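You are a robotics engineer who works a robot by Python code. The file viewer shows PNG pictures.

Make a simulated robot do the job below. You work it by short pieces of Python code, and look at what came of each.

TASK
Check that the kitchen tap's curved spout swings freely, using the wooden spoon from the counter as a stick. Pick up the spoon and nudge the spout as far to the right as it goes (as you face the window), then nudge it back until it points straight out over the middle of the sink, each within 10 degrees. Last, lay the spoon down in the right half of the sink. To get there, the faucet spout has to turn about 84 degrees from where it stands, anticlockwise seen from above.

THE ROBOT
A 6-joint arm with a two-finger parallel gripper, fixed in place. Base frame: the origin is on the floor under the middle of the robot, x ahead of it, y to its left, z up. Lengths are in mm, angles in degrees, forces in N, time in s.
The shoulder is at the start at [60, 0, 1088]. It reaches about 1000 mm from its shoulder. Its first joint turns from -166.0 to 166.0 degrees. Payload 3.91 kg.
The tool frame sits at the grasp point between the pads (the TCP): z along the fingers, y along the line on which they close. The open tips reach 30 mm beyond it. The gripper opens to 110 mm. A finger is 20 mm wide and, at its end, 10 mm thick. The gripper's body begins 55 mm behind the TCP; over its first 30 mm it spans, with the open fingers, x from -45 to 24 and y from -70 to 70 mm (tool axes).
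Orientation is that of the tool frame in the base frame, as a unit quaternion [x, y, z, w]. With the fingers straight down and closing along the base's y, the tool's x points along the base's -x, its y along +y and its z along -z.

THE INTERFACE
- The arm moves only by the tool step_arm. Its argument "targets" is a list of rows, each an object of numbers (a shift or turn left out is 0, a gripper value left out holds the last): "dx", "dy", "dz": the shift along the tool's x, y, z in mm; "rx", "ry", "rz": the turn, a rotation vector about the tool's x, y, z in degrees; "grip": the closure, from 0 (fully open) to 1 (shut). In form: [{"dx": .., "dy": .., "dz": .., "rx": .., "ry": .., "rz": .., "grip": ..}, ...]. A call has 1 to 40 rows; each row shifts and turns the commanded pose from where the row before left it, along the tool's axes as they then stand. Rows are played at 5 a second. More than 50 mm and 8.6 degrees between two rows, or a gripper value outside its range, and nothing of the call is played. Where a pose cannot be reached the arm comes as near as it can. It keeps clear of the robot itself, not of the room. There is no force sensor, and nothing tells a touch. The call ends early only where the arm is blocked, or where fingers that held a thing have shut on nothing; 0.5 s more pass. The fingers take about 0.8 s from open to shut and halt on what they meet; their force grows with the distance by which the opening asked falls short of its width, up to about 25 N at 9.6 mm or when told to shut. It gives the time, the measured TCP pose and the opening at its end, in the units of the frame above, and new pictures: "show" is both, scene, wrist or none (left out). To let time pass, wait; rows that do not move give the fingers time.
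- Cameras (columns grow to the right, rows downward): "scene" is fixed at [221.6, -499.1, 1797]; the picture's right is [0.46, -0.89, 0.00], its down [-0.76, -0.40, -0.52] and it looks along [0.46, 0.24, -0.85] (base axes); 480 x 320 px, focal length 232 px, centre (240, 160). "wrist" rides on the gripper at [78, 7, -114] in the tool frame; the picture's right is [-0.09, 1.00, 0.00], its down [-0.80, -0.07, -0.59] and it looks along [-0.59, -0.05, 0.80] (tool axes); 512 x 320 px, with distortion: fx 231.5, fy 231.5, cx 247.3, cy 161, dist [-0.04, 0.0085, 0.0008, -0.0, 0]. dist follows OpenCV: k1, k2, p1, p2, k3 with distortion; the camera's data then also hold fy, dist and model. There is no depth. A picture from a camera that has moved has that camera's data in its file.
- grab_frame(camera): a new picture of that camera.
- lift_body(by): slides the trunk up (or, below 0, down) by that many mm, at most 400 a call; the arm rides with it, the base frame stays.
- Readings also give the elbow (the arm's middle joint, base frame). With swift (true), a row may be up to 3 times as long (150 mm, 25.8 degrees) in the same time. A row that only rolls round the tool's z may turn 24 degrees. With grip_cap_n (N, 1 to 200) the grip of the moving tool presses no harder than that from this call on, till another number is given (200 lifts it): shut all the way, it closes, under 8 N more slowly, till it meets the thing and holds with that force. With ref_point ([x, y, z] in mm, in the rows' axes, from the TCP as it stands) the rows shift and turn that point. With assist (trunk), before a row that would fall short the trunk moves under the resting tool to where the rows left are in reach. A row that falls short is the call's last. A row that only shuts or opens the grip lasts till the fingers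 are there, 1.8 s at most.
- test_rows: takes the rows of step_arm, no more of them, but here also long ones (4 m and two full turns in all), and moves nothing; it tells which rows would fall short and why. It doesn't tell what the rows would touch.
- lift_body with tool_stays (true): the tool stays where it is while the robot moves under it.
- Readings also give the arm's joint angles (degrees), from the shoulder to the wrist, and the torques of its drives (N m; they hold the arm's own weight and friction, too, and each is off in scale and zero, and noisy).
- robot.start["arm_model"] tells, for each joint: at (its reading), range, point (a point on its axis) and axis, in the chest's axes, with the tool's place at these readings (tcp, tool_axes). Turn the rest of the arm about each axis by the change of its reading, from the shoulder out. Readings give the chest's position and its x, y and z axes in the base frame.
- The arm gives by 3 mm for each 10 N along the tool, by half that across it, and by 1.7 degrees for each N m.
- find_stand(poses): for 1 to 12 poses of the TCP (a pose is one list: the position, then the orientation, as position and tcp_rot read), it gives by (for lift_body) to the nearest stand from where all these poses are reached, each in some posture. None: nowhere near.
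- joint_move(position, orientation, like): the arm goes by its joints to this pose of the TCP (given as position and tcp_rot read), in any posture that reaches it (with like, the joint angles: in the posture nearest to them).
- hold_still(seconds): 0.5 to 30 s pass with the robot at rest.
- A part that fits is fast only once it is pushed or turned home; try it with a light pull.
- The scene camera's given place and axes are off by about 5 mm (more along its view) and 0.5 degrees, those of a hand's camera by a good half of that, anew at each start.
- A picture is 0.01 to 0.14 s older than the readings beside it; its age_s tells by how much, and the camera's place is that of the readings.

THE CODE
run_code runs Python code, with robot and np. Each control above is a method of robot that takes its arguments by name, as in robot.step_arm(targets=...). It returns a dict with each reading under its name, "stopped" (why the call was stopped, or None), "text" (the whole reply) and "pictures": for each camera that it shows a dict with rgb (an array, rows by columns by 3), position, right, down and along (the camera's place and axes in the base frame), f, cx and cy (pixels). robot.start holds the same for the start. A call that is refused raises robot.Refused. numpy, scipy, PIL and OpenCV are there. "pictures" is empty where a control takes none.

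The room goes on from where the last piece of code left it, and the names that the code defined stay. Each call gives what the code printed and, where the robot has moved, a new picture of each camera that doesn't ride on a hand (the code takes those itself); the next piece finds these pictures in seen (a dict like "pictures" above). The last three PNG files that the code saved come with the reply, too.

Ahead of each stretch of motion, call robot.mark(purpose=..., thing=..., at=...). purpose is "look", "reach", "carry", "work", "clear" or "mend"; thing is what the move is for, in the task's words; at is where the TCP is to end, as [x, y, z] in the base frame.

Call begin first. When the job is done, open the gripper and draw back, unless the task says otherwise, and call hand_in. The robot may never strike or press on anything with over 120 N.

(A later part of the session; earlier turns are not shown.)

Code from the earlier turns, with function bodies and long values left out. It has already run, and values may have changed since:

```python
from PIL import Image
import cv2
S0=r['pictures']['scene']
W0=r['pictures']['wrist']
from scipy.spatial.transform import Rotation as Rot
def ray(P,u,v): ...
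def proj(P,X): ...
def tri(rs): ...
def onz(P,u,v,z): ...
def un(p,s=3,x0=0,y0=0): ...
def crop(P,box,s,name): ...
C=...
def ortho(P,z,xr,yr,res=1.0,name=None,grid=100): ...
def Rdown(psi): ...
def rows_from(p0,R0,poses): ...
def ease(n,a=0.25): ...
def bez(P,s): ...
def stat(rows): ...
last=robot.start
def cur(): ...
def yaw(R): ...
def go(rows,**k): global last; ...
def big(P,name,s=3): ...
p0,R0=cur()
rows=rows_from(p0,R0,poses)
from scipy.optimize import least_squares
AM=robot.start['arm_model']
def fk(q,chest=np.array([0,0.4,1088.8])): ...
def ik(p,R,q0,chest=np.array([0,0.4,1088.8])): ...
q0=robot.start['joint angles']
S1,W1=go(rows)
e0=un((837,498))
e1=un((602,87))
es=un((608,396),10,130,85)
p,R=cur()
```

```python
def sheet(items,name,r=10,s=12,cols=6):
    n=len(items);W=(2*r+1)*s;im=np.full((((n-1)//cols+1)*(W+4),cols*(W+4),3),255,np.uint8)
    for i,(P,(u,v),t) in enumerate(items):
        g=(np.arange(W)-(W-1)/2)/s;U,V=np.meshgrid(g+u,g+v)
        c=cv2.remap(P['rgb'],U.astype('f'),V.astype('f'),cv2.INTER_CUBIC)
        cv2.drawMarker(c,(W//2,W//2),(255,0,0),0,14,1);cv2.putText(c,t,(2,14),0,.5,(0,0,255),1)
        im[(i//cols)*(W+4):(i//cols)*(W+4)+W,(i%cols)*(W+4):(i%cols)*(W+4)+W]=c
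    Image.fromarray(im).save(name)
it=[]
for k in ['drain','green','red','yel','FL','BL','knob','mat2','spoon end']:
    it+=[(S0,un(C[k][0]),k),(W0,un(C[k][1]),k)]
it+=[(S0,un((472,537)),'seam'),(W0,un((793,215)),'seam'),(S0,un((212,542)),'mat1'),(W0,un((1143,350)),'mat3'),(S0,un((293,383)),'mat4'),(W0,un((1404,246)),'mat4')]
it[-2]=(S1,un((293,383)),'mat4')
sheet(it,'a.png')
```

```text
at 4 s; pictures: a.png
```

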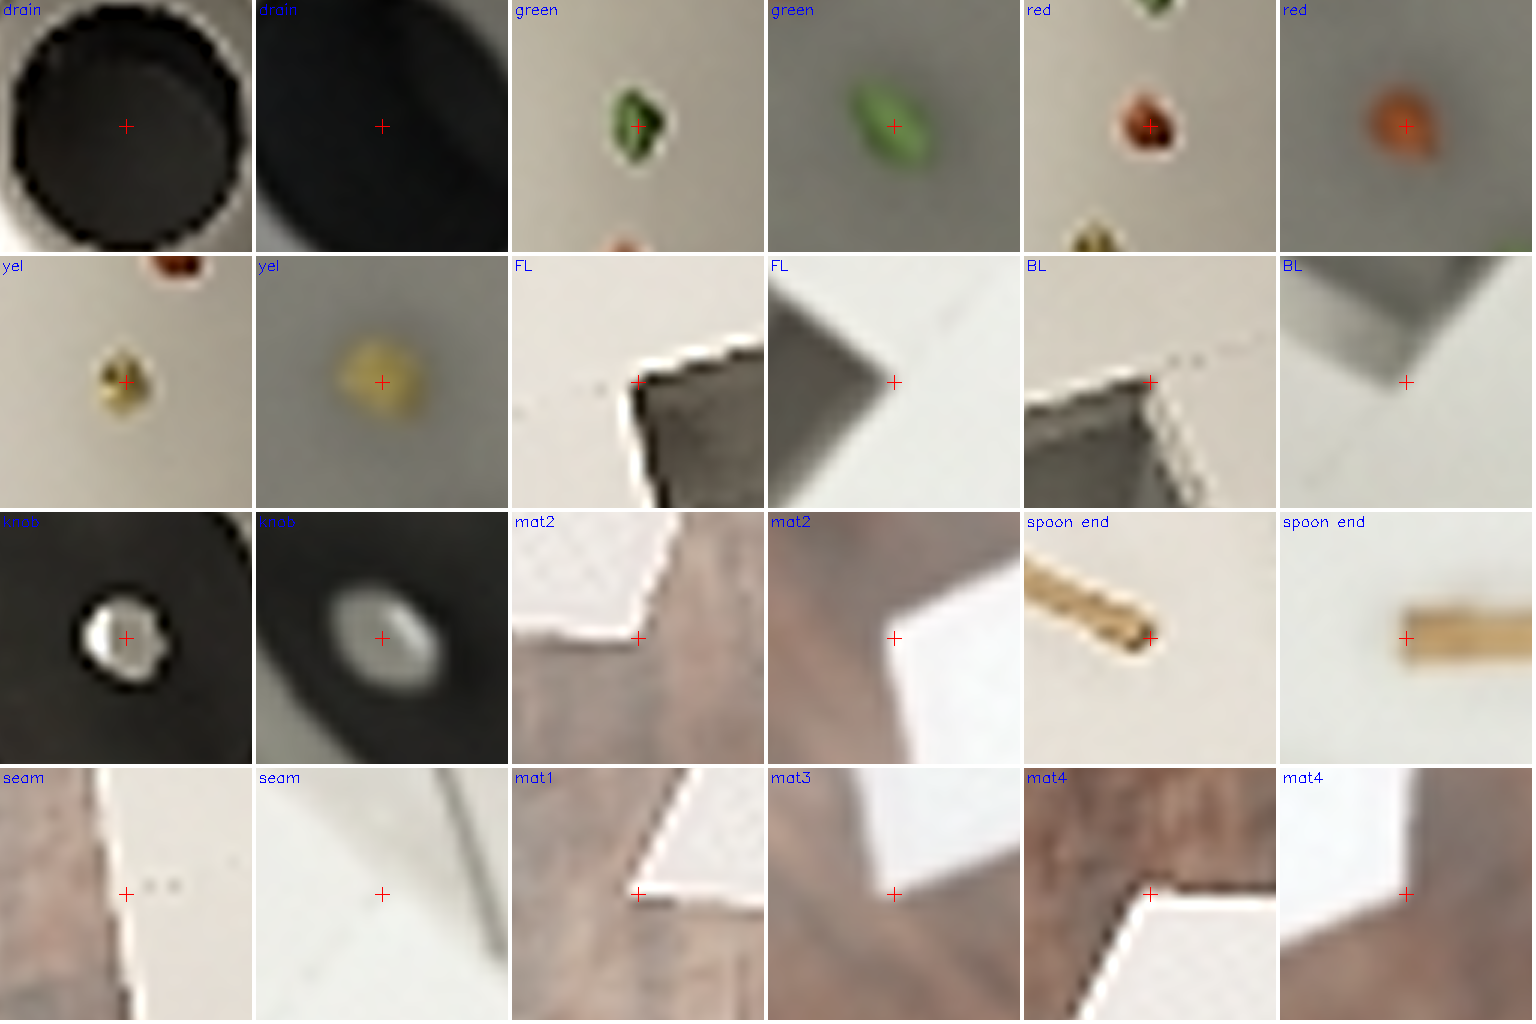

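```python
def corr(P,x):
    M=np.stack([P['right'],P['down'],P['along']],1);M2=M@Rot.from_rotvec(x[3:6],degrees=True).as_matrix()
    Q=dict(P);Q['position']=P['position']+M@x[:3];Q['right'],Q['down'],Q['along']=M2.T;return Q
def off(p,du,dv): return (p[0]+du/12,p[1]+dv/12)
PT={k:[(S0,un(C[k][0])),(W0,un(C[k][1]))] for k in ['drain','green','red','yel','knob']}
PT['FL']=[(S0,off(un(C['FL'][0]),-6,-5)),(W0,off(un(C['FL'][1]),0,0))]
PT['BL']=[(S0,off(un(C['BL'][0]),5,-8)),(W0,off(un(C['BL'][1]),-8,8))]
PT['mat2']=[(S0,off(un(C['mat2'][0]),0,0)),(W0,off(un(C['mat2'][1]),-10,-12))]
PT['mat4']=[(S0,off(un((293,383)),-10,0)),(W0,off(un((1404,246)),2,2))]
PT['send']=[(S0,off(un(C['spoon end'][0]),-2,2)),(W0,off(un(C['spoon end'][1]),-4,0)),(W1,un((184,110),6,170,10))]
PT['neck']=[(S0,un((245,234),10,130,85)),(W1,un((350,1015),6,170,10))]
p1,R1=cur()
KN=[(W1,un(a,6,170,10),p1+R1.apply(b),1.0) for a,b in [((200,660),[10,-27.55,30]),((229,795),[-10,-27.55,30]),((695,617),[10,27.55,30]),((694,760),[-10,27.55,30])]]
KN+=[(W0,un(a),p0+R0.apply(b),1.2) for a,b in [((494,370),[10,-55,30]),((515,435),[-10,-55,30]),((977,332),[10,55,30]),((970,400),[-10,55,30])]]
KN+=[(S1,un((436,667),10,130,35),p1+R1.apply([0,-32,30]),1),(S1,un((338,768),10,130,35),p1+R1.apply([0,32,30]),1.5),(S0,un((812,695),8,0,50),p0+R0.apply([0,-62,30]),1)]
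# points on straight edges that lie in the counter plane
LN={'front':[(S0,un((472-5,537-1))),(S0,un((183,440),10,130,85)),(S0,un((533,955))),(W1,un((1228,125))),(W1,un((950,387))),(W0,un((810,207)))]}
LN={}
def BA(verbose=True):
    names=list(PT);X0=np.array([tri([ray(P,*u) for P,u in PT[k]])[0] for k in names])
    def f(x):
        cs,cw,zc=x[:6],x[6:12],x[12];X=x[13:].reshape(-1,3)
        cc=lambda P:corr(P,cw if 'dist' in P else cs)
        r=[cs/np.array([4,4,8,.4,.4,.4]),cw/np.array([2.2,2.2,4,.25,.25,.25])]
        for k,Xi in zip(names,X):
            for P,u in PT[k]: r.append((proj(cc(P),Xi)[0]-u)/0.5)
            if k.startswith('mat'): r.append([(Xi[2]-6)/5])
            if k in('FL','BL','FR','BR'): r.append([(Xi[2]-zc)/.5])
            if k=='send': r.append([(Xi[2]-zc-8)/3])
            if k=='neck': r.append([(Xi[2]-zc-10)/4])
        for P,u,Xk,sg in KN: r.append((proj(cc(P),Xk)[0]-u)/sg)
        return np.concatenate(r)
    s=least_squares(f,np.r_[np.zeros(12),915,X0.ravel()]);cov=np.linalg.inv(s.jac.T@s.jac);sd=np.sqrt(np.diag(cov))
    if verbose:
        print('scene',np.round(s.x[:6],2).tolist(),'wrist',np.round(s.x[6:12],2).tolist(),'zc',s.x[12],sd[12],'rms',np.sqrt(np.mean(s.fun**2)),'max',np.abs(s.fun).max())
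        for k,Xi,e in zip(names,s.x[13:].reshape(-1,3),sd[13:].reshape(-1,3)): print(k,Xi,e)
    return s.x[:6],s.x[6:12],s.x[12],dict(zip(names,s.x[13:].reshape(-1,3)))
cs,cw,zc,XX=BA()
```

```text
scene [2.25, 2.36, 5.67, -0.43, 0.41, 0.41] wrist [2.44, -0.21, 0.2, -0.32, -0.03, -0.15] zc 907.6593159635928 3.926353432734905 rms 0.5980162219861255 max 1.7885098828439254
drain [ 410.7 -452.1  706.1] [2.7 3.9 7.2]
green [ 614.3 -310.9  709.3] [3.6 2.9 7.7]
red [ 557.5 -336.7  710.3] [3.2 3.  7.6]
yel [ 499.2 -343.   715.8] [2.9 3.1 7.4]
knob [ 300.2 -710.7  733.3] [3.  5.9 6.8]
FL [528.5 -65.  907.7] [1.8 1.6 3.9]
BL [ 799.5 -332.4  907.6] [3.4 2.5 3.9]
mat2 [559.  650.1   5.8] [4.5 5.2 4.9]
mat4 [ 874.1 1405.5    6. ] [6.4 8.3 5. ]
send [760.8  42.4 916.4] [1.2 0.7 3.9]
neck [768.2 263.2 916.7] [1.5 4.  5. ]
at 4 s; pictures: none, as the robot has not moved
```

```python
cmd=(np.array([715,95,1090.]),Rdown(88))
p,R=cur()
poses=[(bez([p,[750,102,1050],[761,112,995]],s),Rdown(88),0.6) for s in ease(5)]
rows=rows_from(p,R,poses);stat(rows)
robot.mark(purpose='reach',thing='wooden spoon',at=[761,112,995])
S2,W2=go(rows);p2,R2=cur()
big(W2,'w.png');crop(W2,(170,0,330,190),6,'b.png');crop(S2,(130,35,230,135),10,'a.png')
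```

```text
5 rows max 29.16645574349676 0.3412567163220039
time_s: 5.8
position: [762.0, 115.3, 994.5]
tcp_rot: [-0.694, 0.72, 0.0, -0.003]
gripper_width: 44.1
joint angles: [-14.6, 63.8, 0.0, 37.9, -0.3, 78.5, -73.3]
joint torques: [-0.39, -31.24, -0.91, -7.68, -0.84, -0.03, -0.12]
elbow: [410.7, 92.2, 1323.4]
joints allow a turn about the tool's z of: [240.0, -90.0]
trunk travel left (down, up): [-503.0, 37.0]
chest position: [3.2, 1.4, 1088.1]
chest axes: [[1.0, 0.0, -0.0021], [0.0, 1.0, -0.0006], [0.0021, 0.0006, 1.0]]
yaw 87.8936943442107
at 6 s; pictures: scene, w.png, b.png, a.png
```

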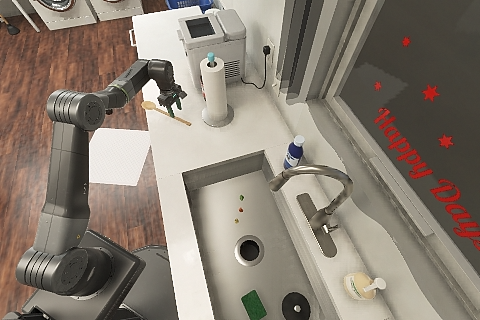

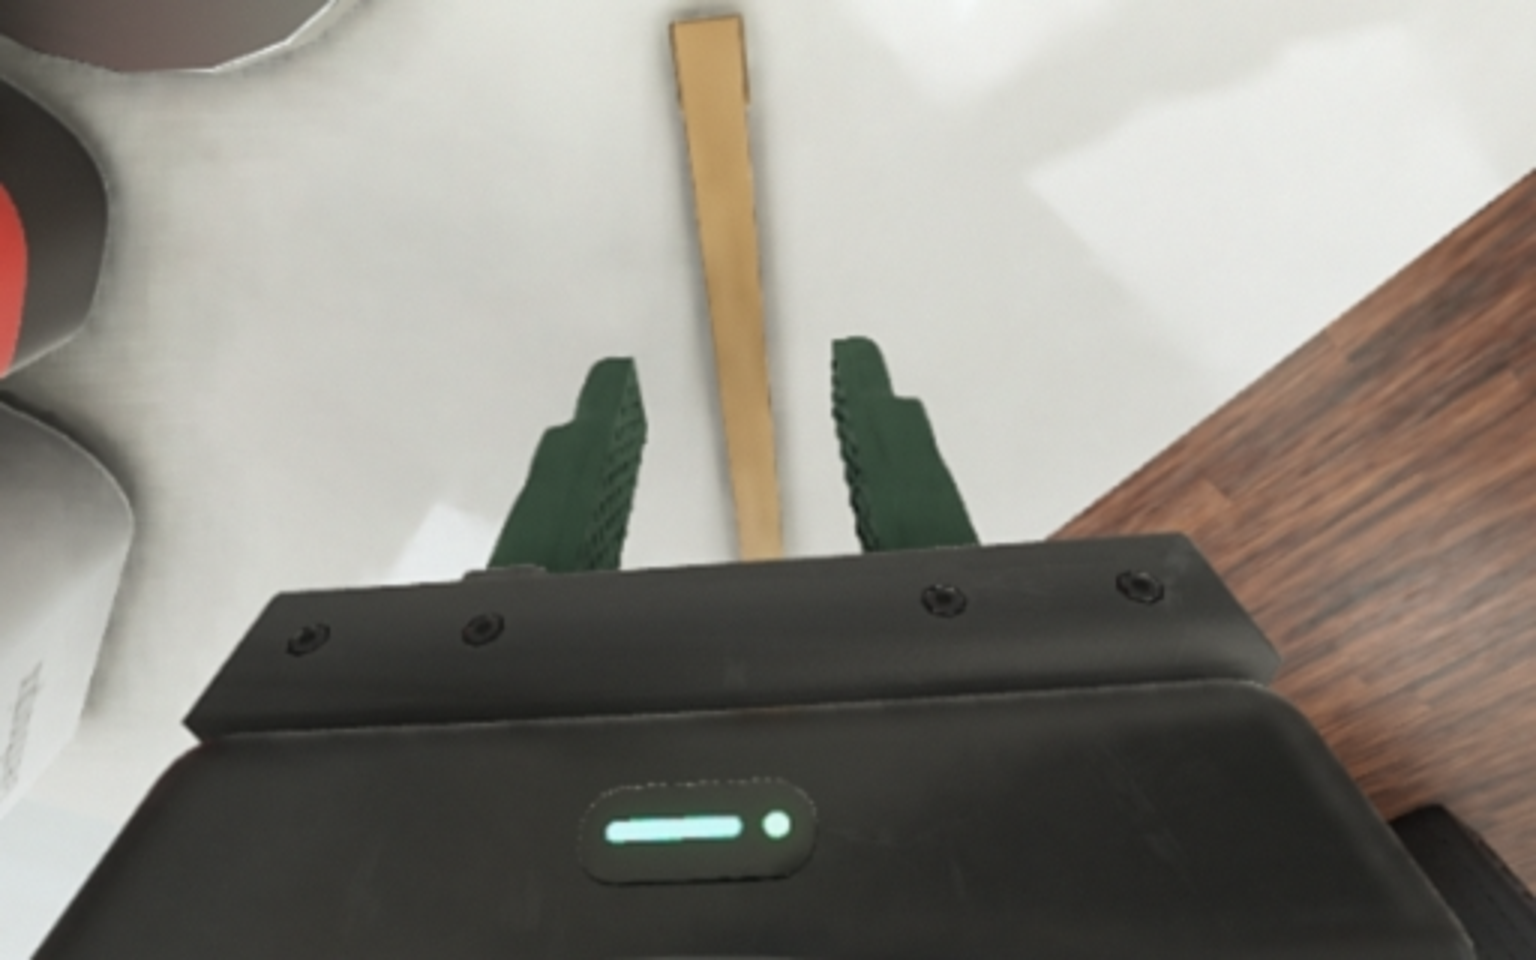

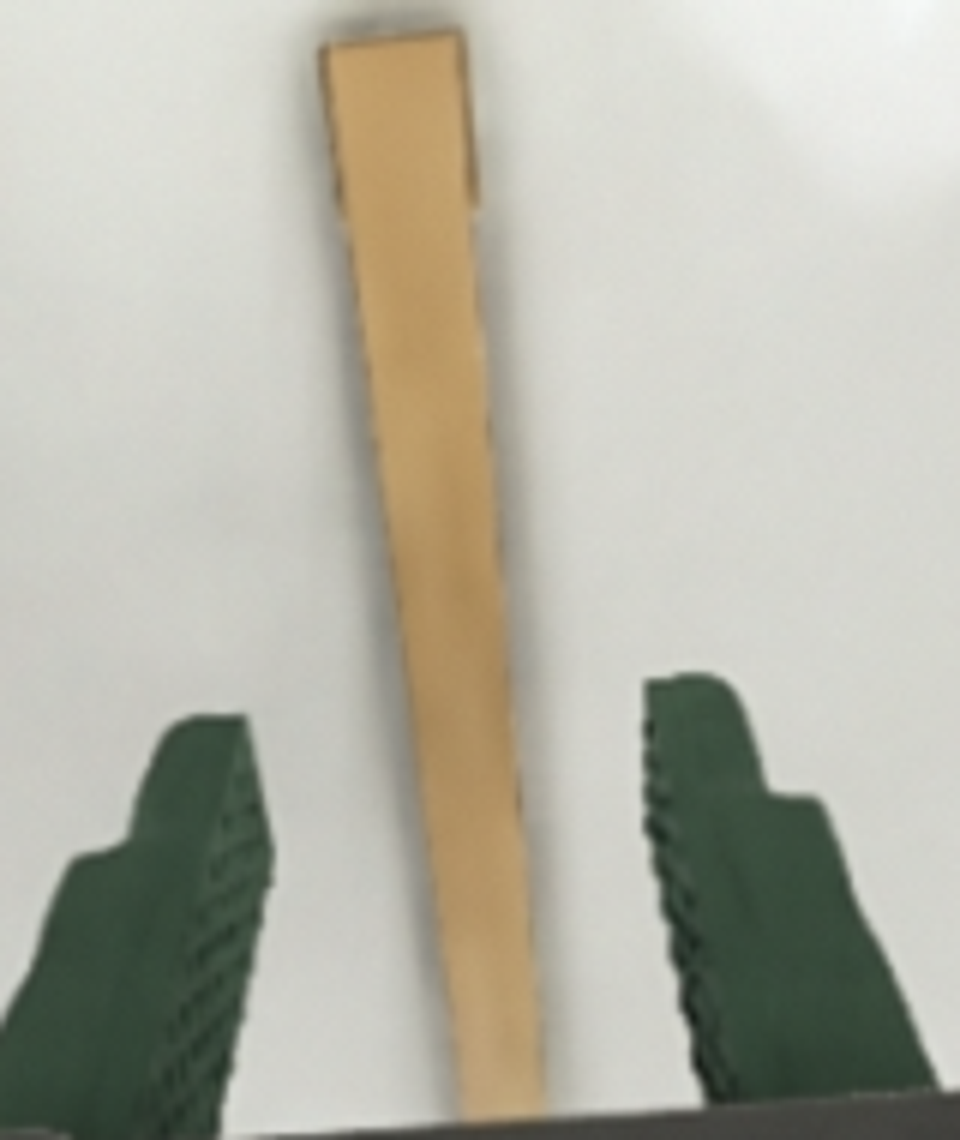

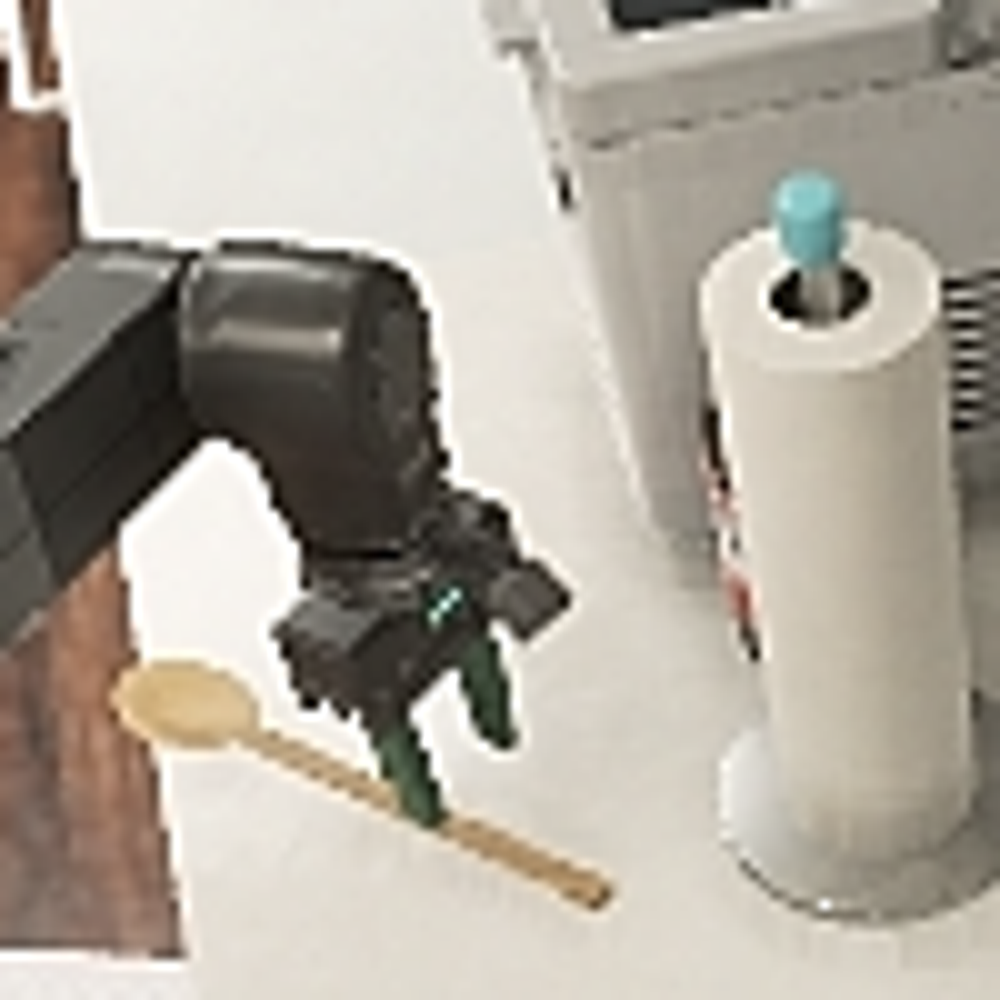

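```python
PT['send'].append((W2,un((392,36),6,170,0)))
KN+=[(S2,un((502,745),10,130,35),p2+R2.apply([0,-27,30]),1)]
PT['tw']=[(W1,un((331,104))),(W2,un((293,43)))]
PT['tw2']=[(W1,un((292,119))),(W2,un((212,70)))]
sheet([(P,u,k) for k in('tw','tw2') for P,u in PT[k]],'a.png',r=30,s=6,cols=4)
tw={k:PT.pop(k) for k in('tw','tw2')}
cs,cw,zc,XX=BA()
cc=lambda P:corr(P,cw if 'dist' in P else cs)
for k in tw: print(k,tri([ray(cc(P),*u) for P,u in tw[k]]))
# counter front edge in three pictures
def edgepts(P,a,b,n=25,h=4):
    a=np.array(a,float);b=np.array(b,float);d=(b-a)/np.linalg.norm(b-a);nn=np.array([-d[1],d[0]]);g=P['rgb'].astype('f').mean(2);out=[]
    t=np.arange(-h,h+.01,.1)
    for s in np.linspace(0,1,n):
        c=a+(b-a)*s;q=c+t[:,None]*nn;v=cv2.remap(g,q[:,:1].astype('f'),q[:,1:].astype('f'),cv2.INTER_LINEAR)[:,0]
        lo,hi=v[:10].mean(),v[-10:].mean();fr=np.clip((v-lo)/(hi-lo),0,1);i=np.argmax(fr>.5);out.append(c+t[i]*nn)
    return np.array(out)
E=[(W1,edgepts(W1,un((1215,137)),un((965,373)))),(W2,edgepts(W2,un((1520,180)),un((1060,530)))),(S0,edgepts(S0,un((456,455)),un((500,725)))),(S0,edgepts(S0,un((413,160)),un((432,290))))]
for z in (900,908,916):
    print(z,[ (lambda q:(np.round(q.mean(0)[:2]).tolist(),round(float(((q[:,1]-q[:,0])/2**.5).mean()),1),round(float(np.degrees(np.arctan(np.polyfit(q[:,0],q[:,1],1)[0]))),1)))(np.array([onz(cc(P),*u,z) for u in e])) for P,e in E])
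z=XX['send'][2]
print([onz(cc(W2),*un(a,6,170,0),z) for a in [(392,36),(452,600),(504,1100),(400,600),(504,600)]])
```

```text
scene [1.31, 2.54, 8.23, -0.32, 0.38, 0.36] wrist [2.13, -0.56, 0.18, -0.44, 0.07, -0.17] zc 910.567985698468 3.3089931549837477 rms 0.6193686263768068 max 1.7901290860763197
drain [ 412.3 -449.8  708.5] [2.5 3.5 7. ]
green [ 615.1 -308.9  712.1] [3.5 2.6 7.5]
red [ 558.5 -334.7  713. ] [3.1 2.8 7.3]
yel [ 500.3 -341.1  718.4] [2.8 2.8 7.1]
knob [ 302.4 -707.5  735.4] [2.8 5.4 6.7]
FL [528.7 -64.2 910.6] [1.7 1.5 3.3]
BL [ 799.  -330.2  910.5] [3.1 2.2 3.3]
mat2 [561.5 652.5   5.9] [4.2 5.  4.9]
mat4 [ 876.4 1410.1    6. ] [6.  7.9 5. ]
send [759.6  42.9 920.1] [0.5 0.5 2.8]
neck [767.3 261.8 919.4] [1.4 3.8 4.6]
tw (array([861. ,  35. , 916.6]), [2.3, 2.3])
tw2 (array([877.4,  37.4, 922.2]), [0.2, 0.2])
900 [([566.0, 136.0], -304.2, 45.5), ([583.0, 163.0], -297.0, 45.5), ([402.0, -34.0], -308.4, 45.4), ([951.0, 520.0], -304.9, 43.8)]
908 [([570.0, 133.0], -309.0, 45.5), ([589.0, 158.0], -304.9, 45.5), ([400.0, -39.0], -310.2, 45.4), ([945.0, 511.0], -306.8, 43.8)]
916 [([574.0, 130.0], -313.7, 45.5), ([596.0, 153.0], -312.8, 45.5), ([399.0, -43.0], -312.1, 45.4), ([938.0, 502.0], -308.7, 43.8)]
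[array([759.4,  43. , 920.1]), array([761.3, 111.3, 920.1]), array([764.1, 206.9, 920.1]), array([768.6, 110.4, 920.1]), array([753.9, 112.2, 920.1])]
at 6 s; pictures: a.png
```

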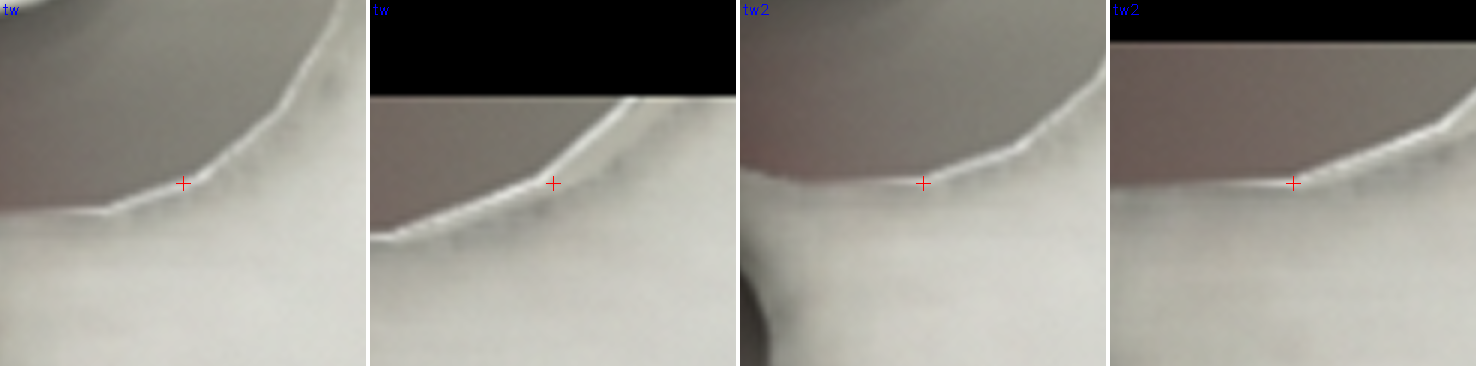

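```python
p,R=cur()
T=[761.6,128,945.5]
poses=[(bez([p,[761.6,127,972],T],s),Rdown(88.2),None) for s in [.3,.65,.9,1]]
rows=rows_from(p,R,poses);stat(rows)
robot.mark(purpose='reach',thing='wooden spoon',at=T)
S3,W3=go(rows);p3,R3=cur()
big(W3,'w.png');crop(W3,(170,0,330,190),6,'b.png');crop(S3,(130,35,230,135),10,'a.png')
```

```text
4 rows max 17.69761986998516 0.4607763868526443
time_s: 7.0
position: [761.3, 125.0, 945.2]
tcp_rot: [-0.698, 0.716, 0.002, 0.002]
gripper_width: 44.0
joint angles: [-15.3, 67.0, 0.0, 39.5, 0.3, 73.3, -73.2]
joint torques: [-0.99, -31.25, -1.0, -7.3, -0.77, -0.06, -0.1]
elbow: [422.8, 100.3, 1303.5]
joints allow a turn about the tool's z of: [240.0, -100.0]
trunk travel left (down, up): [-503.0, 37.0]
chest position: [3.2, 1.4, 1088.1]
chest axes: [[1.0, 0.0, -0.0021], [0.0, 1.0, -0.0006], [0.0021, 0.0006, 1.0]]
yaw 88.54133440055693
at 7 s; pictures: scene, w.png, b.png, a.png
```

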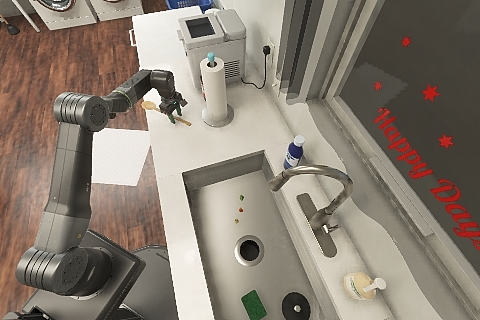

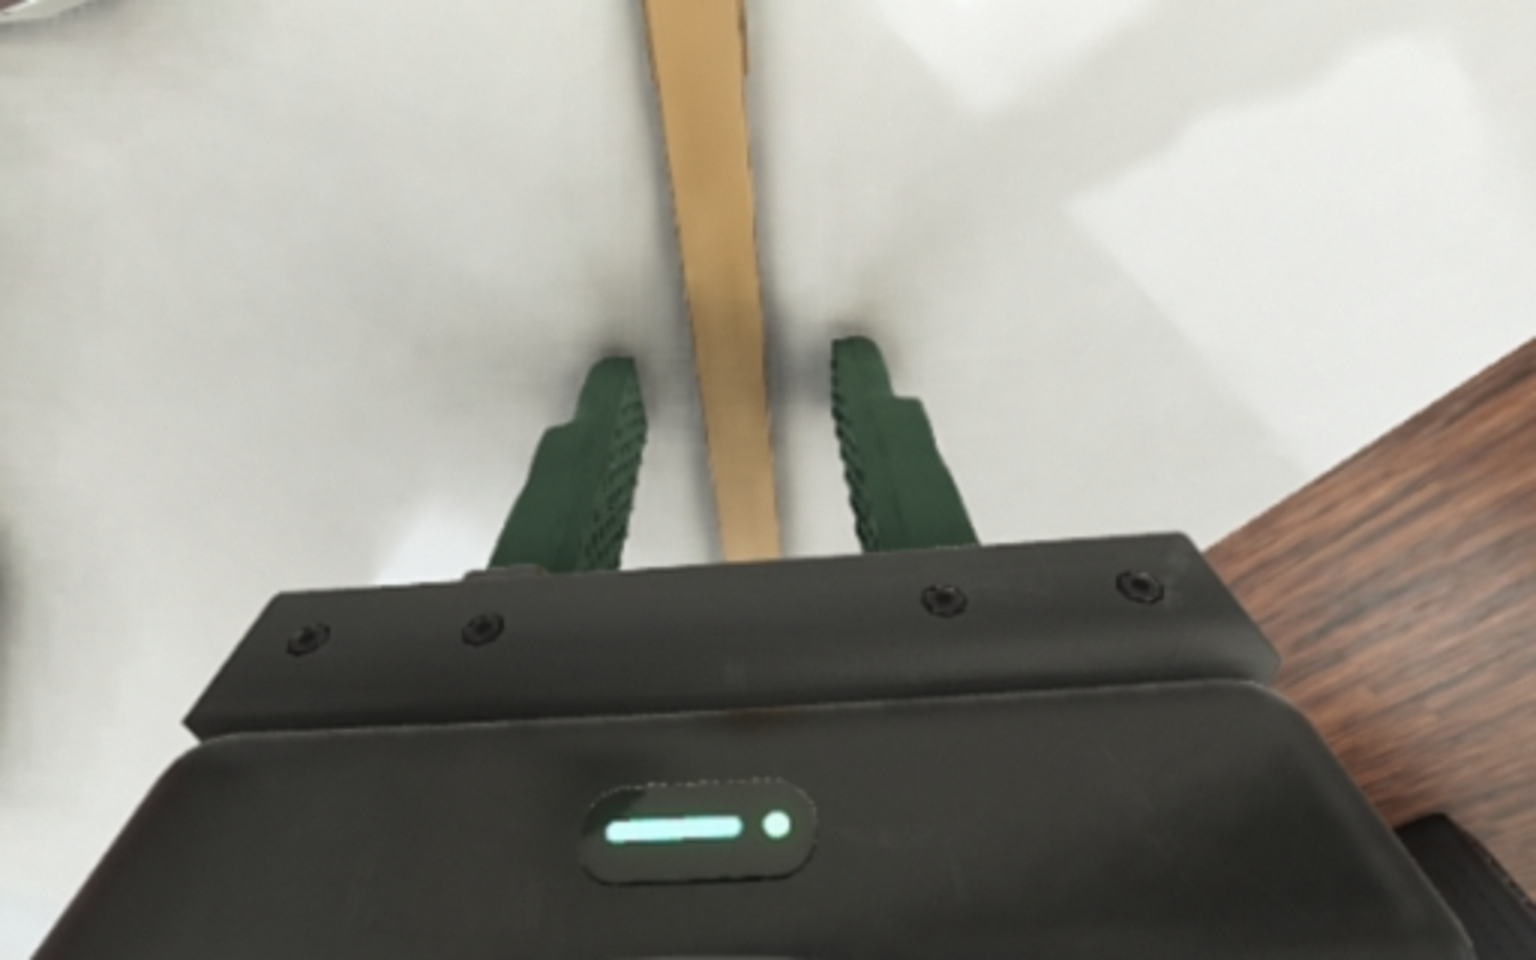

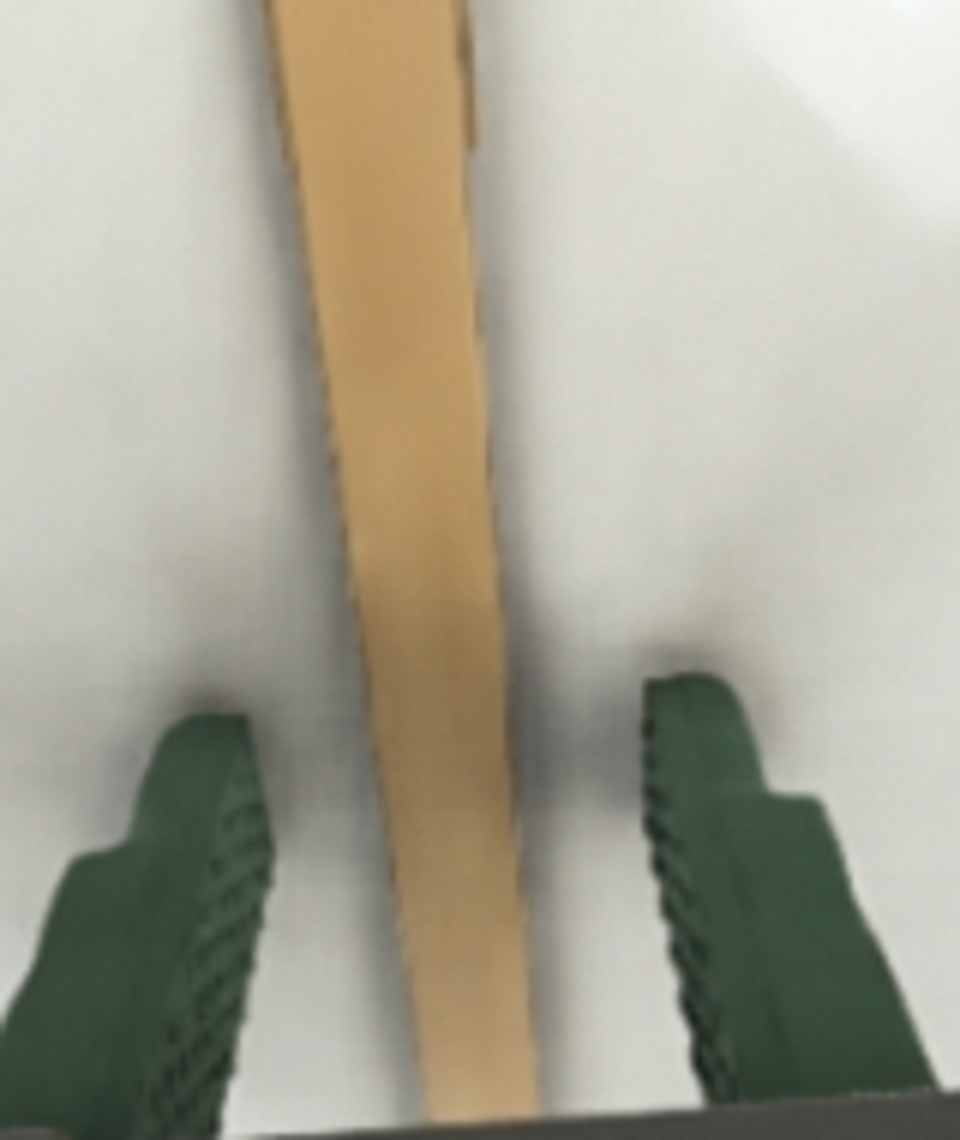

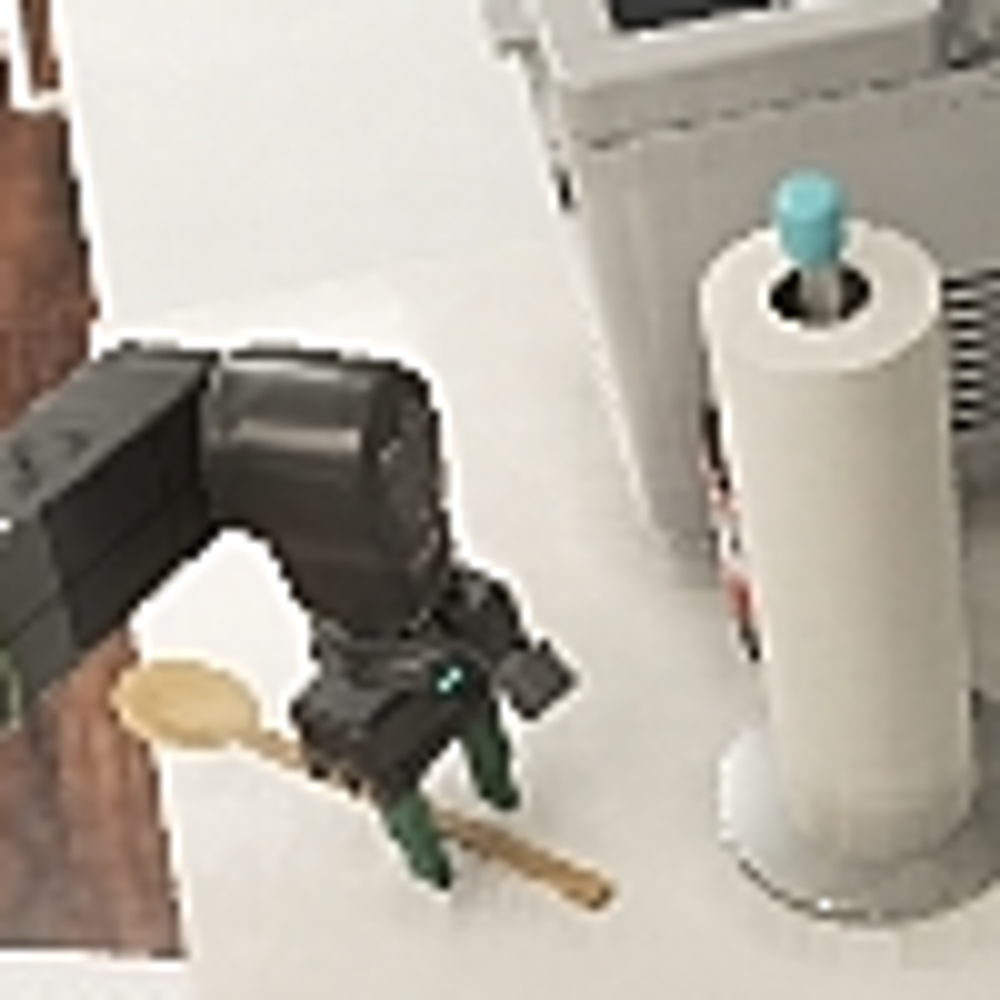

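```python
E.append((W3,edgepts(W3,un((1520,349)),un((1220,544)))))
for z in (906,910,914,918):
    print(z,[ (lambda q:round(float(((q[:,1]-q[:,0])/2**.5).mean()),1))(np.array([onz(cc(P),*u,z) for u in e])) for P,e in E])
def hw(P,z,ys):
    out=[]
    Q=cc(P);g=(P['rgb'][...,0].astype('f')-P['rgb'][...,2])
    for y in ys:
        xs=np.arange(745,780,.1);uv=proj(Q,np.stack([xs,xs*0+y,xs*0+z],1))
        v=cv2.remap(g,uv[:,:1].astype('f'),uv[:,1:].astype('f'),cv2.INTER_LINEAR)[:,0]
        m=v>(np.median(v[140:200])+np.median(v[:30]))/2;out.append((xs[m].mean(),m.sum()*.1))
    return np.round(np.mean(out,0),2).tolist()
for z in (914,918,922,926): print(z,[hw(P,z,range(75,150,3)) for P in (W1,W2,W3)])
print(tri([ray(cc(W1),*un((246,218),6,170,10)),ray(cc(W2),*un((478,206),6,170,0)),ray(cc(W3),*un((477,148),6,170,0))]))
```

```text
906 [-307.8, -302.9, -309.8, -306.3, -303.3]
910 [-310.1, -306.9, -310.7, -307.3, -308.4]
914 [-312.5, -310.8, -311.6, -308.2, -313.6]
918 [-314.9, -314.8, -312.5, -309.1, -318.7]
914 [[763.92, 15.94], [761.88, 15.79], [762.1, 15.66]]
918 [[763.12, 15.69], [761.69, 15.47], [761.83, 15.22]]
922 [[762.34, 15.45], [761.5, 15.14], [761.57, 14.8]]
926 [[761.53, 15.22], [761.32, 14.84], [761.31, 14.38]]
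(array([751.7,  60.7, 926. ]), [0.1, 0.3, 0.4])
at 7 s; pictures: none, as the robot has not moved
```

```python
S4,W4=go([dict(grip=1.0)]);p4,R4=cur()
big(W4,'w.png',2)
```

```text
time_s: 7.9
position: [760.8, 125.0, 945.2]
tcp_rot: [-0.698, 0.716, 0.003, 0.002]
gripper_width: 14.5
joint angles: [-15.3, 67.0, 0.0, 39.6, 0.3, 73.3, -73.1]
joint torques: [-0.56, -30.99, -1.12, -7.5, -0.82, 0.1, -0.13]
elbow: [422.9, 101.1, 1303.1]
joints allow a turn about the tool's z of: [240.0, -100.0]
trunk travel left (down, up): [-503.0, 37.0]
chest position: [3.2, 1.5, 1088.1]
chest axes: [[1.0, 0.0, -0.0021], [0.0, 1.0, -0.0006], [0.0021, 0.0006, 1.0]]
yaw 88.54104213607499
at 8 s; pictures: scene, w.png
```

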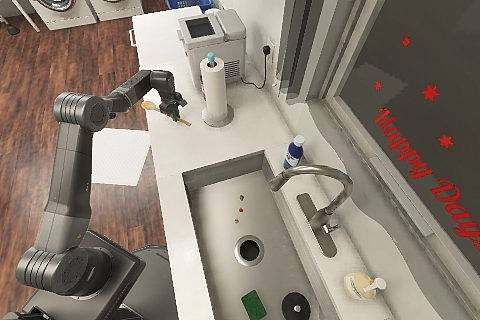

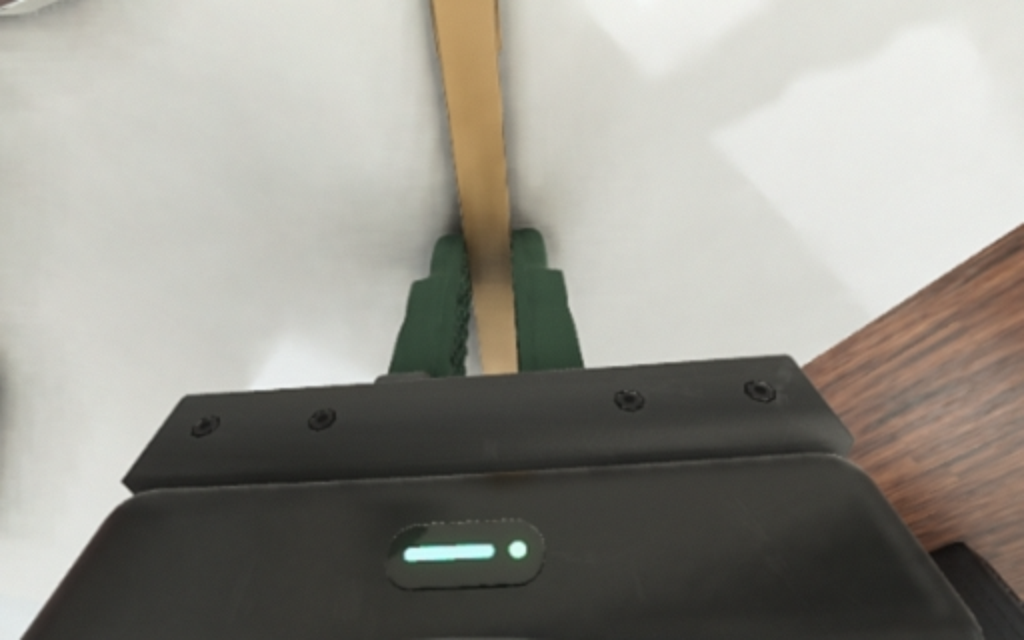

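```python
KN+=[(S3,un((508,803),10,130,35),p3+R3.apply([0,-27,30]),1),(S3,un((438,882),10,130,35),p3+R3.apply([0,27,30]),1)]
PT['hn']=[(W1,un((246,218),6,170,10)),(W2,un((478,206),6,170,0)),(W3,un((477,148),6,170,0))]
cs,cw,zc,XX=BA()
us=lambda p:un(p,8,255,125); uw=lambda p:un(p,8,0,90)
for k,a,b in [('collar',(592,688),(143,578)),('joint',(250,402),(68,853)),('tip',(158,487),(383,608)),('pL',(378,552),(760,515)),('pR',(622,1055),(88,160)),('lever hub',(570,835),(190,372))]:
    print(k,*tri([ray(cc(S0),*us(a)),ray(cc(W0),*uw(b))]))
def spout(m,th,n=60):
    ax,ay,z1,r,sw,L=m
    a=np.radians(np.linspace(0,sw,n));pr=[np.stack([np.zeros(40),np.linspace(1050,z1,40)],1),np.stack([r-r*np.cos(a),z1+r*np.sin(a)],1)]
    e=pr[-1][-1];d=np.array([np.sin(a[-1]),np.cos(a[-1])]);pr.append(e+np.linspace(0,L,30)[:,None]*d);pr=np.vstack(pr)
    t=np.radians(th);return np.stack([ax+pr[:,0]*np.cos(t),ay+pr[:,0]*np.sin(t),pr[:,1]],1)
def dpoly(q,pl):
    a=pl[:-1];d=pl[1:]-a;n2=(d*d).sum(1)+1e-9;t=np.clip(((q-a)*d).sum(1)/n2,0,1);e=q-(a+t[:,None]*d);i=np.argmin((e*e).sum(1)+(n2<1e-6)*1e6)
    return np.linalg.norm(e[i])*np.sign(d[i,0]*e[i,1]-d[i,1]*e[i,0])
OB=[(S0,0,[us(a) for a in [(592,688),(650,630),(720,560),(748,490),(725,435),(650,390),(550,362),(450,353),(350,360),(290,380),(250,402)]],us((158,487))),(W0,0,[uw(a) for a in [(143,578),(0,683),(68,853),(0,892)]],uw((383,608)))]
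def fitsp(th0):
    def f(x):
        r=[]
        for P,i,pts,tip in OB:
            pl=proj(cc(P),spout(x[:6],x[6+i]));r+=[dpoly(np.array(q),pl) for q in pts]
            if tip is not None: r+=list(pl[-1]-tip)
        return np.array(r)
    s=least_squares(f,np.r_[577,-640,1230,85,165,90,th0]);print(s.x,s.fun);return s.x
sx=fitsp([104]);M=sx[:6];sp=spout(M,sx[6]);print(sp[-1],sp[-30],sp[:,2].max(),np.linalg.norm(sp[-1,:2]-M[:2]))
for nm,P,a,b in [('sink front',S0,(556,560),(636,940)),('sink front',W0,(350,18),(690,283)),('sink left',S0,(570,512),(770,456)),('sink left',W0,(700,323),(550,502))]:
    q=np.array([onz(cc(P),*u,913) for u in edgepts(P,un(a),un(b),h=3)])[:,:2];v=np.linalg.svd(q-q.mean(0))[2][0];print(nm,q.mean(0),np.degrees(np.arctan2(v[1],v[0]))%180)
print('bottle',onz(cc(S0),*us((280,325)),913),'soap',onz(cc(S0),*un((1068,858)),930),'towel',onz(cc(S0),*un((880,300),10,130,85),920))
```

```text
scene [1.56, 2.31, 7.88, -0.36, 0.36, 0.37] wrist [2.18, -0.37, 0.29, -0.37, 0.06, -0.17] zc 909.7959457463772 3.1348765862780956 rms 0.6144755809420506 max 1.7501480758539856
drain [ 411.6 -450.   708.2] [2.3 3.5 7. ]
green [ 614.5 -309.1  711.5] [3.4 2.6 7.4]
red [ 557.8 -334.9  712.5] [3.  2.7 7.2]
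yel [ 499.7 -341.3  717.9] [2.6 2.7 7.1]
knob [ 301.7 -707.9  735.1] [2.5 5.3 6.6]
FL [528.3 -64.2 909.8] [1.7 1.5 3.2]
BL [ 798.7 -330.4  909.8] [3.1 2.1 3.2]
mat2 [559.8 652.2   5.9] [3.9 4.9 4.9]
mat4 [ 874.5 1409.2    6. ] [5.8 7.8 5. ]
send [759.7  42.9 919.2] [0.5 0.5 2.6]
neck [767.4 262.3 918.4] [1.4 3.8 4.5]
hn [751.7  60.6 926.1] [0.4 0.7 4. ]
collar [ 578.1 -643.1 1059.7] [0.9, 0.9]
joint [ 537.3 -478.4 1235.9] [0.8, 0.8]
tip [ 533.4 -457.9 1153.9] [0.0, 0.0]
pL [ 667.8 -555.7  911.6] [1.1, 1.1]
pR [ 491.4 -731.1  911.9] [0.4, 0.4]
lever hub [ 545.9 -668.3  982.3] [0.4, 0.4]
[ 578.  -642.7 1208.9   86.2  164.7   80.1  103.7] [ 0.2  0.3  0.3 -1.   0.3  0.3  0.2  0.   0.1 -0.2  0.1 -0.1  0.1 -0.3
  0.2  0.3 -0.8 -0.2 -0.1]
[ 532.8 -457.7 1154.3] [ 537.8 -478.2 1231.6] 1295.0695572037143 190.39370929084367
sink front [ 301.9 -291. ] 45.40752136015189
sink front [ 385.8 -206.5] 45.311979397232484
sink left [ 658.7 -195.4] 135.54133003552644
sink left [ 637.2 -174.7] 135.2850431616843
bottle [ 770.2 -463.7  913. ] soap [ 432.7 -818.5  930. ] towel [874.3 -42.8 920. ]
at 8 s; pictures: none, as the robot has not moved
```

```python
p,R=cur()
T=[735,118,1030]
poses=[(bez([p,[760.8,125,1000],T],s),Rdown(88.4),None) for s in [.08,.25,.5,.8,1]]
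rows=rows_from(p,R,poses);stat(rows)
robot.mark(purpose='carry',thing='wooden spoon',at=T)
S5,W5=go(rows);p5,R5=cur()
def overlay(P,box,s,name,pts=(),lines=()):
    im=np.array(Image.fromarray(P['rgb']).crop(box).resize(((box[2]-box[0])*s,(box[3]-box[1])*s),Image.BICUBIC));Q=cc(P)
    t=lambda X:np.round((proj(Q,X)-box[:2]+.5)*s-.5).astype(np.int32)
    for X in pts: cv2.drawMarker(im,tuple(map(int,t(X)[0])),(255,0,0),0,10,1)
    for L,c in lines: cv2.polylines(im,[t(L)],False,c,1)
    Image.fromarray(im).save(name)
tipw=onz(cc(S0),*un((115,188),10,130,85),926);print(tipw)
SP=[R4.inv().apply(np.array(X)-p4) for X in ([759,43,922],[765,260,922],tipw)];print(SP)
overlay(S5,(110,30,230,135),9,'a.png',[p5+R5.apply(x) for x in SP]);big(W5,'w.png',2)
```

```text
5 rows max 25.442248485540773 0.4367001002024333
time_s: 9.4
position: [733.6, 119.9, 1028.8]
tcp_rot: [-0.697, 0.717, -0.003, -0.001]
gripper_width: 14.5
joint angles: [-15.6, 57.8, 0.0, 44.4, -0.3, 77.6, -72.7]
joint torques: [-0.74, -28.94, -0.89, -8.17, -0.79, 0.13, -0.1]
elbow: [383.5, 92.1, 1358.5]
joints allow a turn about the tool's z of: [240.0, -100.0]
trunk travel left (down, up): [-503.0, 37.0]
chest position: [3.0, 1.5, 1088.0]
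chest axes: [[1.0, 0.0, -0.002], [0.0, 1.0, -0.0006], [0.002, 0.0006, 1.0]]
yaw 88.37882598720498
[757.  337.5 926. ]
[array([82.2, -0.3, 22.6]), array([-134.9,   -0.8,   24.2]), array([-212.2,    9.2,   20.7])]
at 9 s; pictures: scene, a.png, w.png
```

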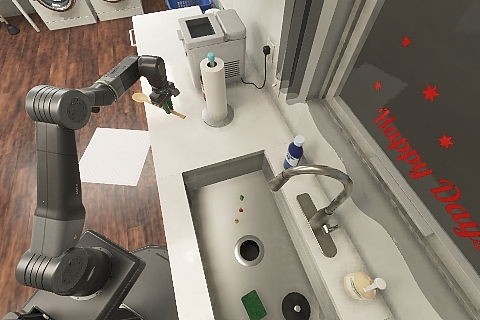

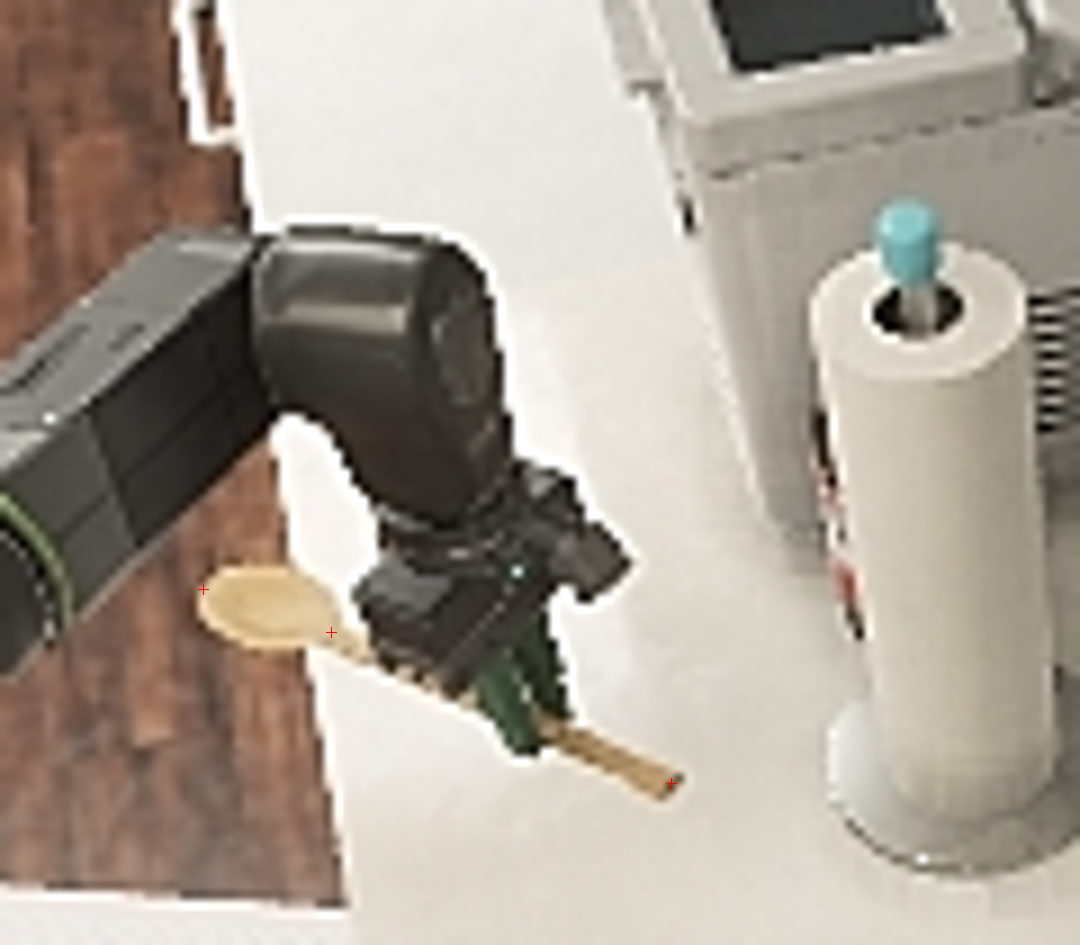

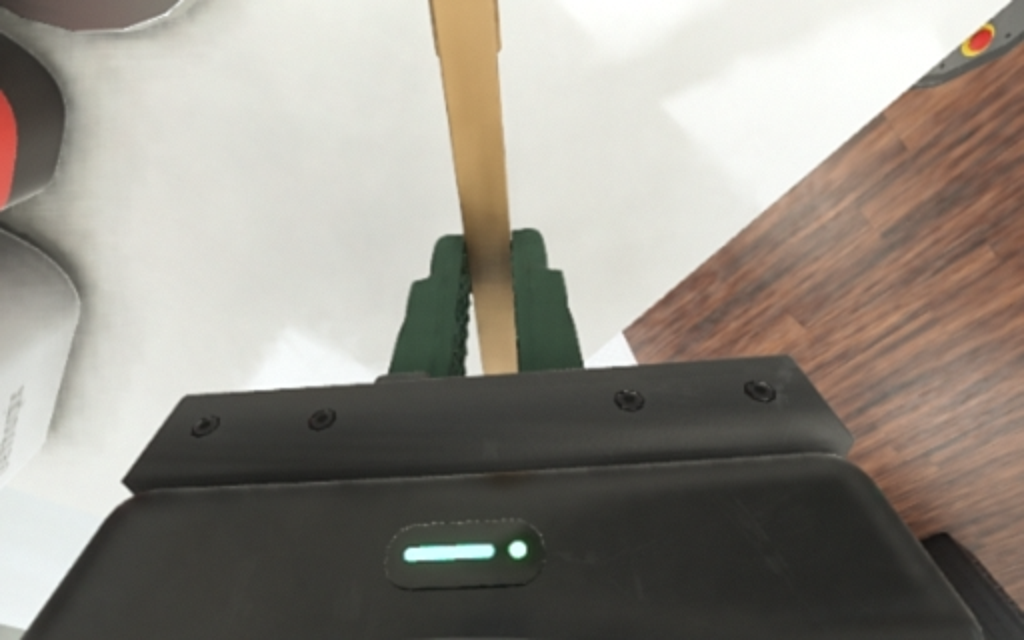

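```python
AX=np.array([578.5,-643]);ZS=1187;RH=181.5;LC=108
def u2(a): return np.array([np.cos(np.radians(a)),np.sin(np.radians(a))])
def phi_of(th): return -66+(th-104)*48/84
def roll_of(th): return 12*np.clip((th-135)/53,0,1.2)
def pushpose(th,side,gap=0,dz=0):
    # side +1: spoon left of the head (as seen along the spoon); -1: right of it
    ph=phi_of(th);c=AX+RH*u2(th)+side*(23.5+gap)*u2(ph+90)
    R=Rot.from_euler('z',ph,degrees=True)*Rot.from_euler('x',-roll_of(th),degrees=True)*Rot.from_quat([0,1,0,0])
    return np.r_[c,ZS+dz]-R.apply([-LC,0,25]),R,None
BODY=np.array([[x,y,z] for x in(-60,-20,24) for y in(-70,-35,0,35,70) for z in(-55,-85,-115)]+[[x,y,z] for x in(-50,50) for y in(-50,0,50) for z in(-160,-230)]+[[100,y,-114] for y in(-20,35)]+[[x,y,z] for x in(-10,10) for y in (-22,22) for z in(30,0,-30)])
aa=np.linspace(0,2*np.pi,20)
SPO=np.vstack([[[x,0,25] for x in np.linspace(82,-135,45)],np.stack([-175+34*np.cos(aa),20*np.sin(aa),aa*0+23],1)])
def clear(poses,obs,what): return min(np.linalg.norm((p+R.apply(what))[:,None]-obs[None],axis=2).min() for p,R,_ in poses)
towel=np.array([[874,-43,z] for z in range(915,1290,10)])
p,R=cur();T,RT,_=pushpose(103.7,1,25)
poses=[(bez([p,[610,85,1190],[520,-60,1212],[560,-250,1212],T],s),Rdown(88.4+(yaw(RT)-88.4)*s),None) for s in ease(24,.2)]
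rows=rows_from(p,R,poses);stat(rows);print(T)
print('towel',clear(poses,towel,SPO),clear(poses,towel,BODY),'spout',clear(poses,sp,SPO),clear(poses,sp,BODY))
print(robot.test_rows(targets=rows)['text'])
q=last['joint angles']
for th,side in [(104,1),(135,1),(165,1),(188,1),(196,1),(196,-1.8),(188,-1.8),(188,-1),(160,-1),(135,-1)]:
    a=pushpose(th,side);q,e=ik(a[0],a[1],[50,40,0,50,0,90,0]);print(th,side,a[0],q,e,round(clear([a],spout(M,th),BODY)),round(clear([a],spout(M,th),SPO[45:])))
```

```text
24 rows max 34.57682517512327 8.047102572048363
[ 536.2 -348.3 1212. ]
towel 101.93611940408915 141.36637014808957 spout 48.92066244300524 69.80699856427849
every row is in reach
104 1 [ 512.1 -358.7 1212. ] [32.  36.2  0.  53.6  0.  90.2 34. ] 0.0 68 38
135 1 [ 395.8 -418.4 1212. ] [44.3 30.6  0.  62.2  0.  87.2  4. ] 0.0 69 38
165 1 [ 324.4 -517.5 1211.8] [ 54.4  35.2   0.   56.6  -6.3  85.6 -22.9] 0.0 69 37
188 1 [ 304.9 -607.6 1211.5] [ 59.6  43.3   0.   44.2  -9.   84.5 -41.4] 0.0 69 37
196 1 [ 305.8 -639.3 1211.3] [ 60.8  47.    0.   38.1  -9.3  84.7 -47.3] 0.0 68 37
196 -1.8 [ 290.5 -703.3 1211.3] [ 64.5  57.9   0.   17.8  -8.6  93.5 -52.4] 0.0 63 50
188 -1.8 [ 284.6 -670.2 1211.5] [ 63.8  52.1   0.   28.4  -8.3  90.8 -46.6] 0.0 63 50
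188 -1 [ 290.4 -652.3 1211.5] [ 62.7  49.3   0.   33.5  -8.5  88.7 -45.1] 0.0 67 39
160 -1 [ 306.6 -538.  1211.9] [ 57.3  37.    0.   53.5  -5.2  87.4 -23.1] 0.0 68 38
135 -1 [ 360.8 -449.7 1212. ] [49.3 31.2  0.  61.3  0.  87.5 -1.1] 0.0 69 38
at 9 s; pictures: scene
```

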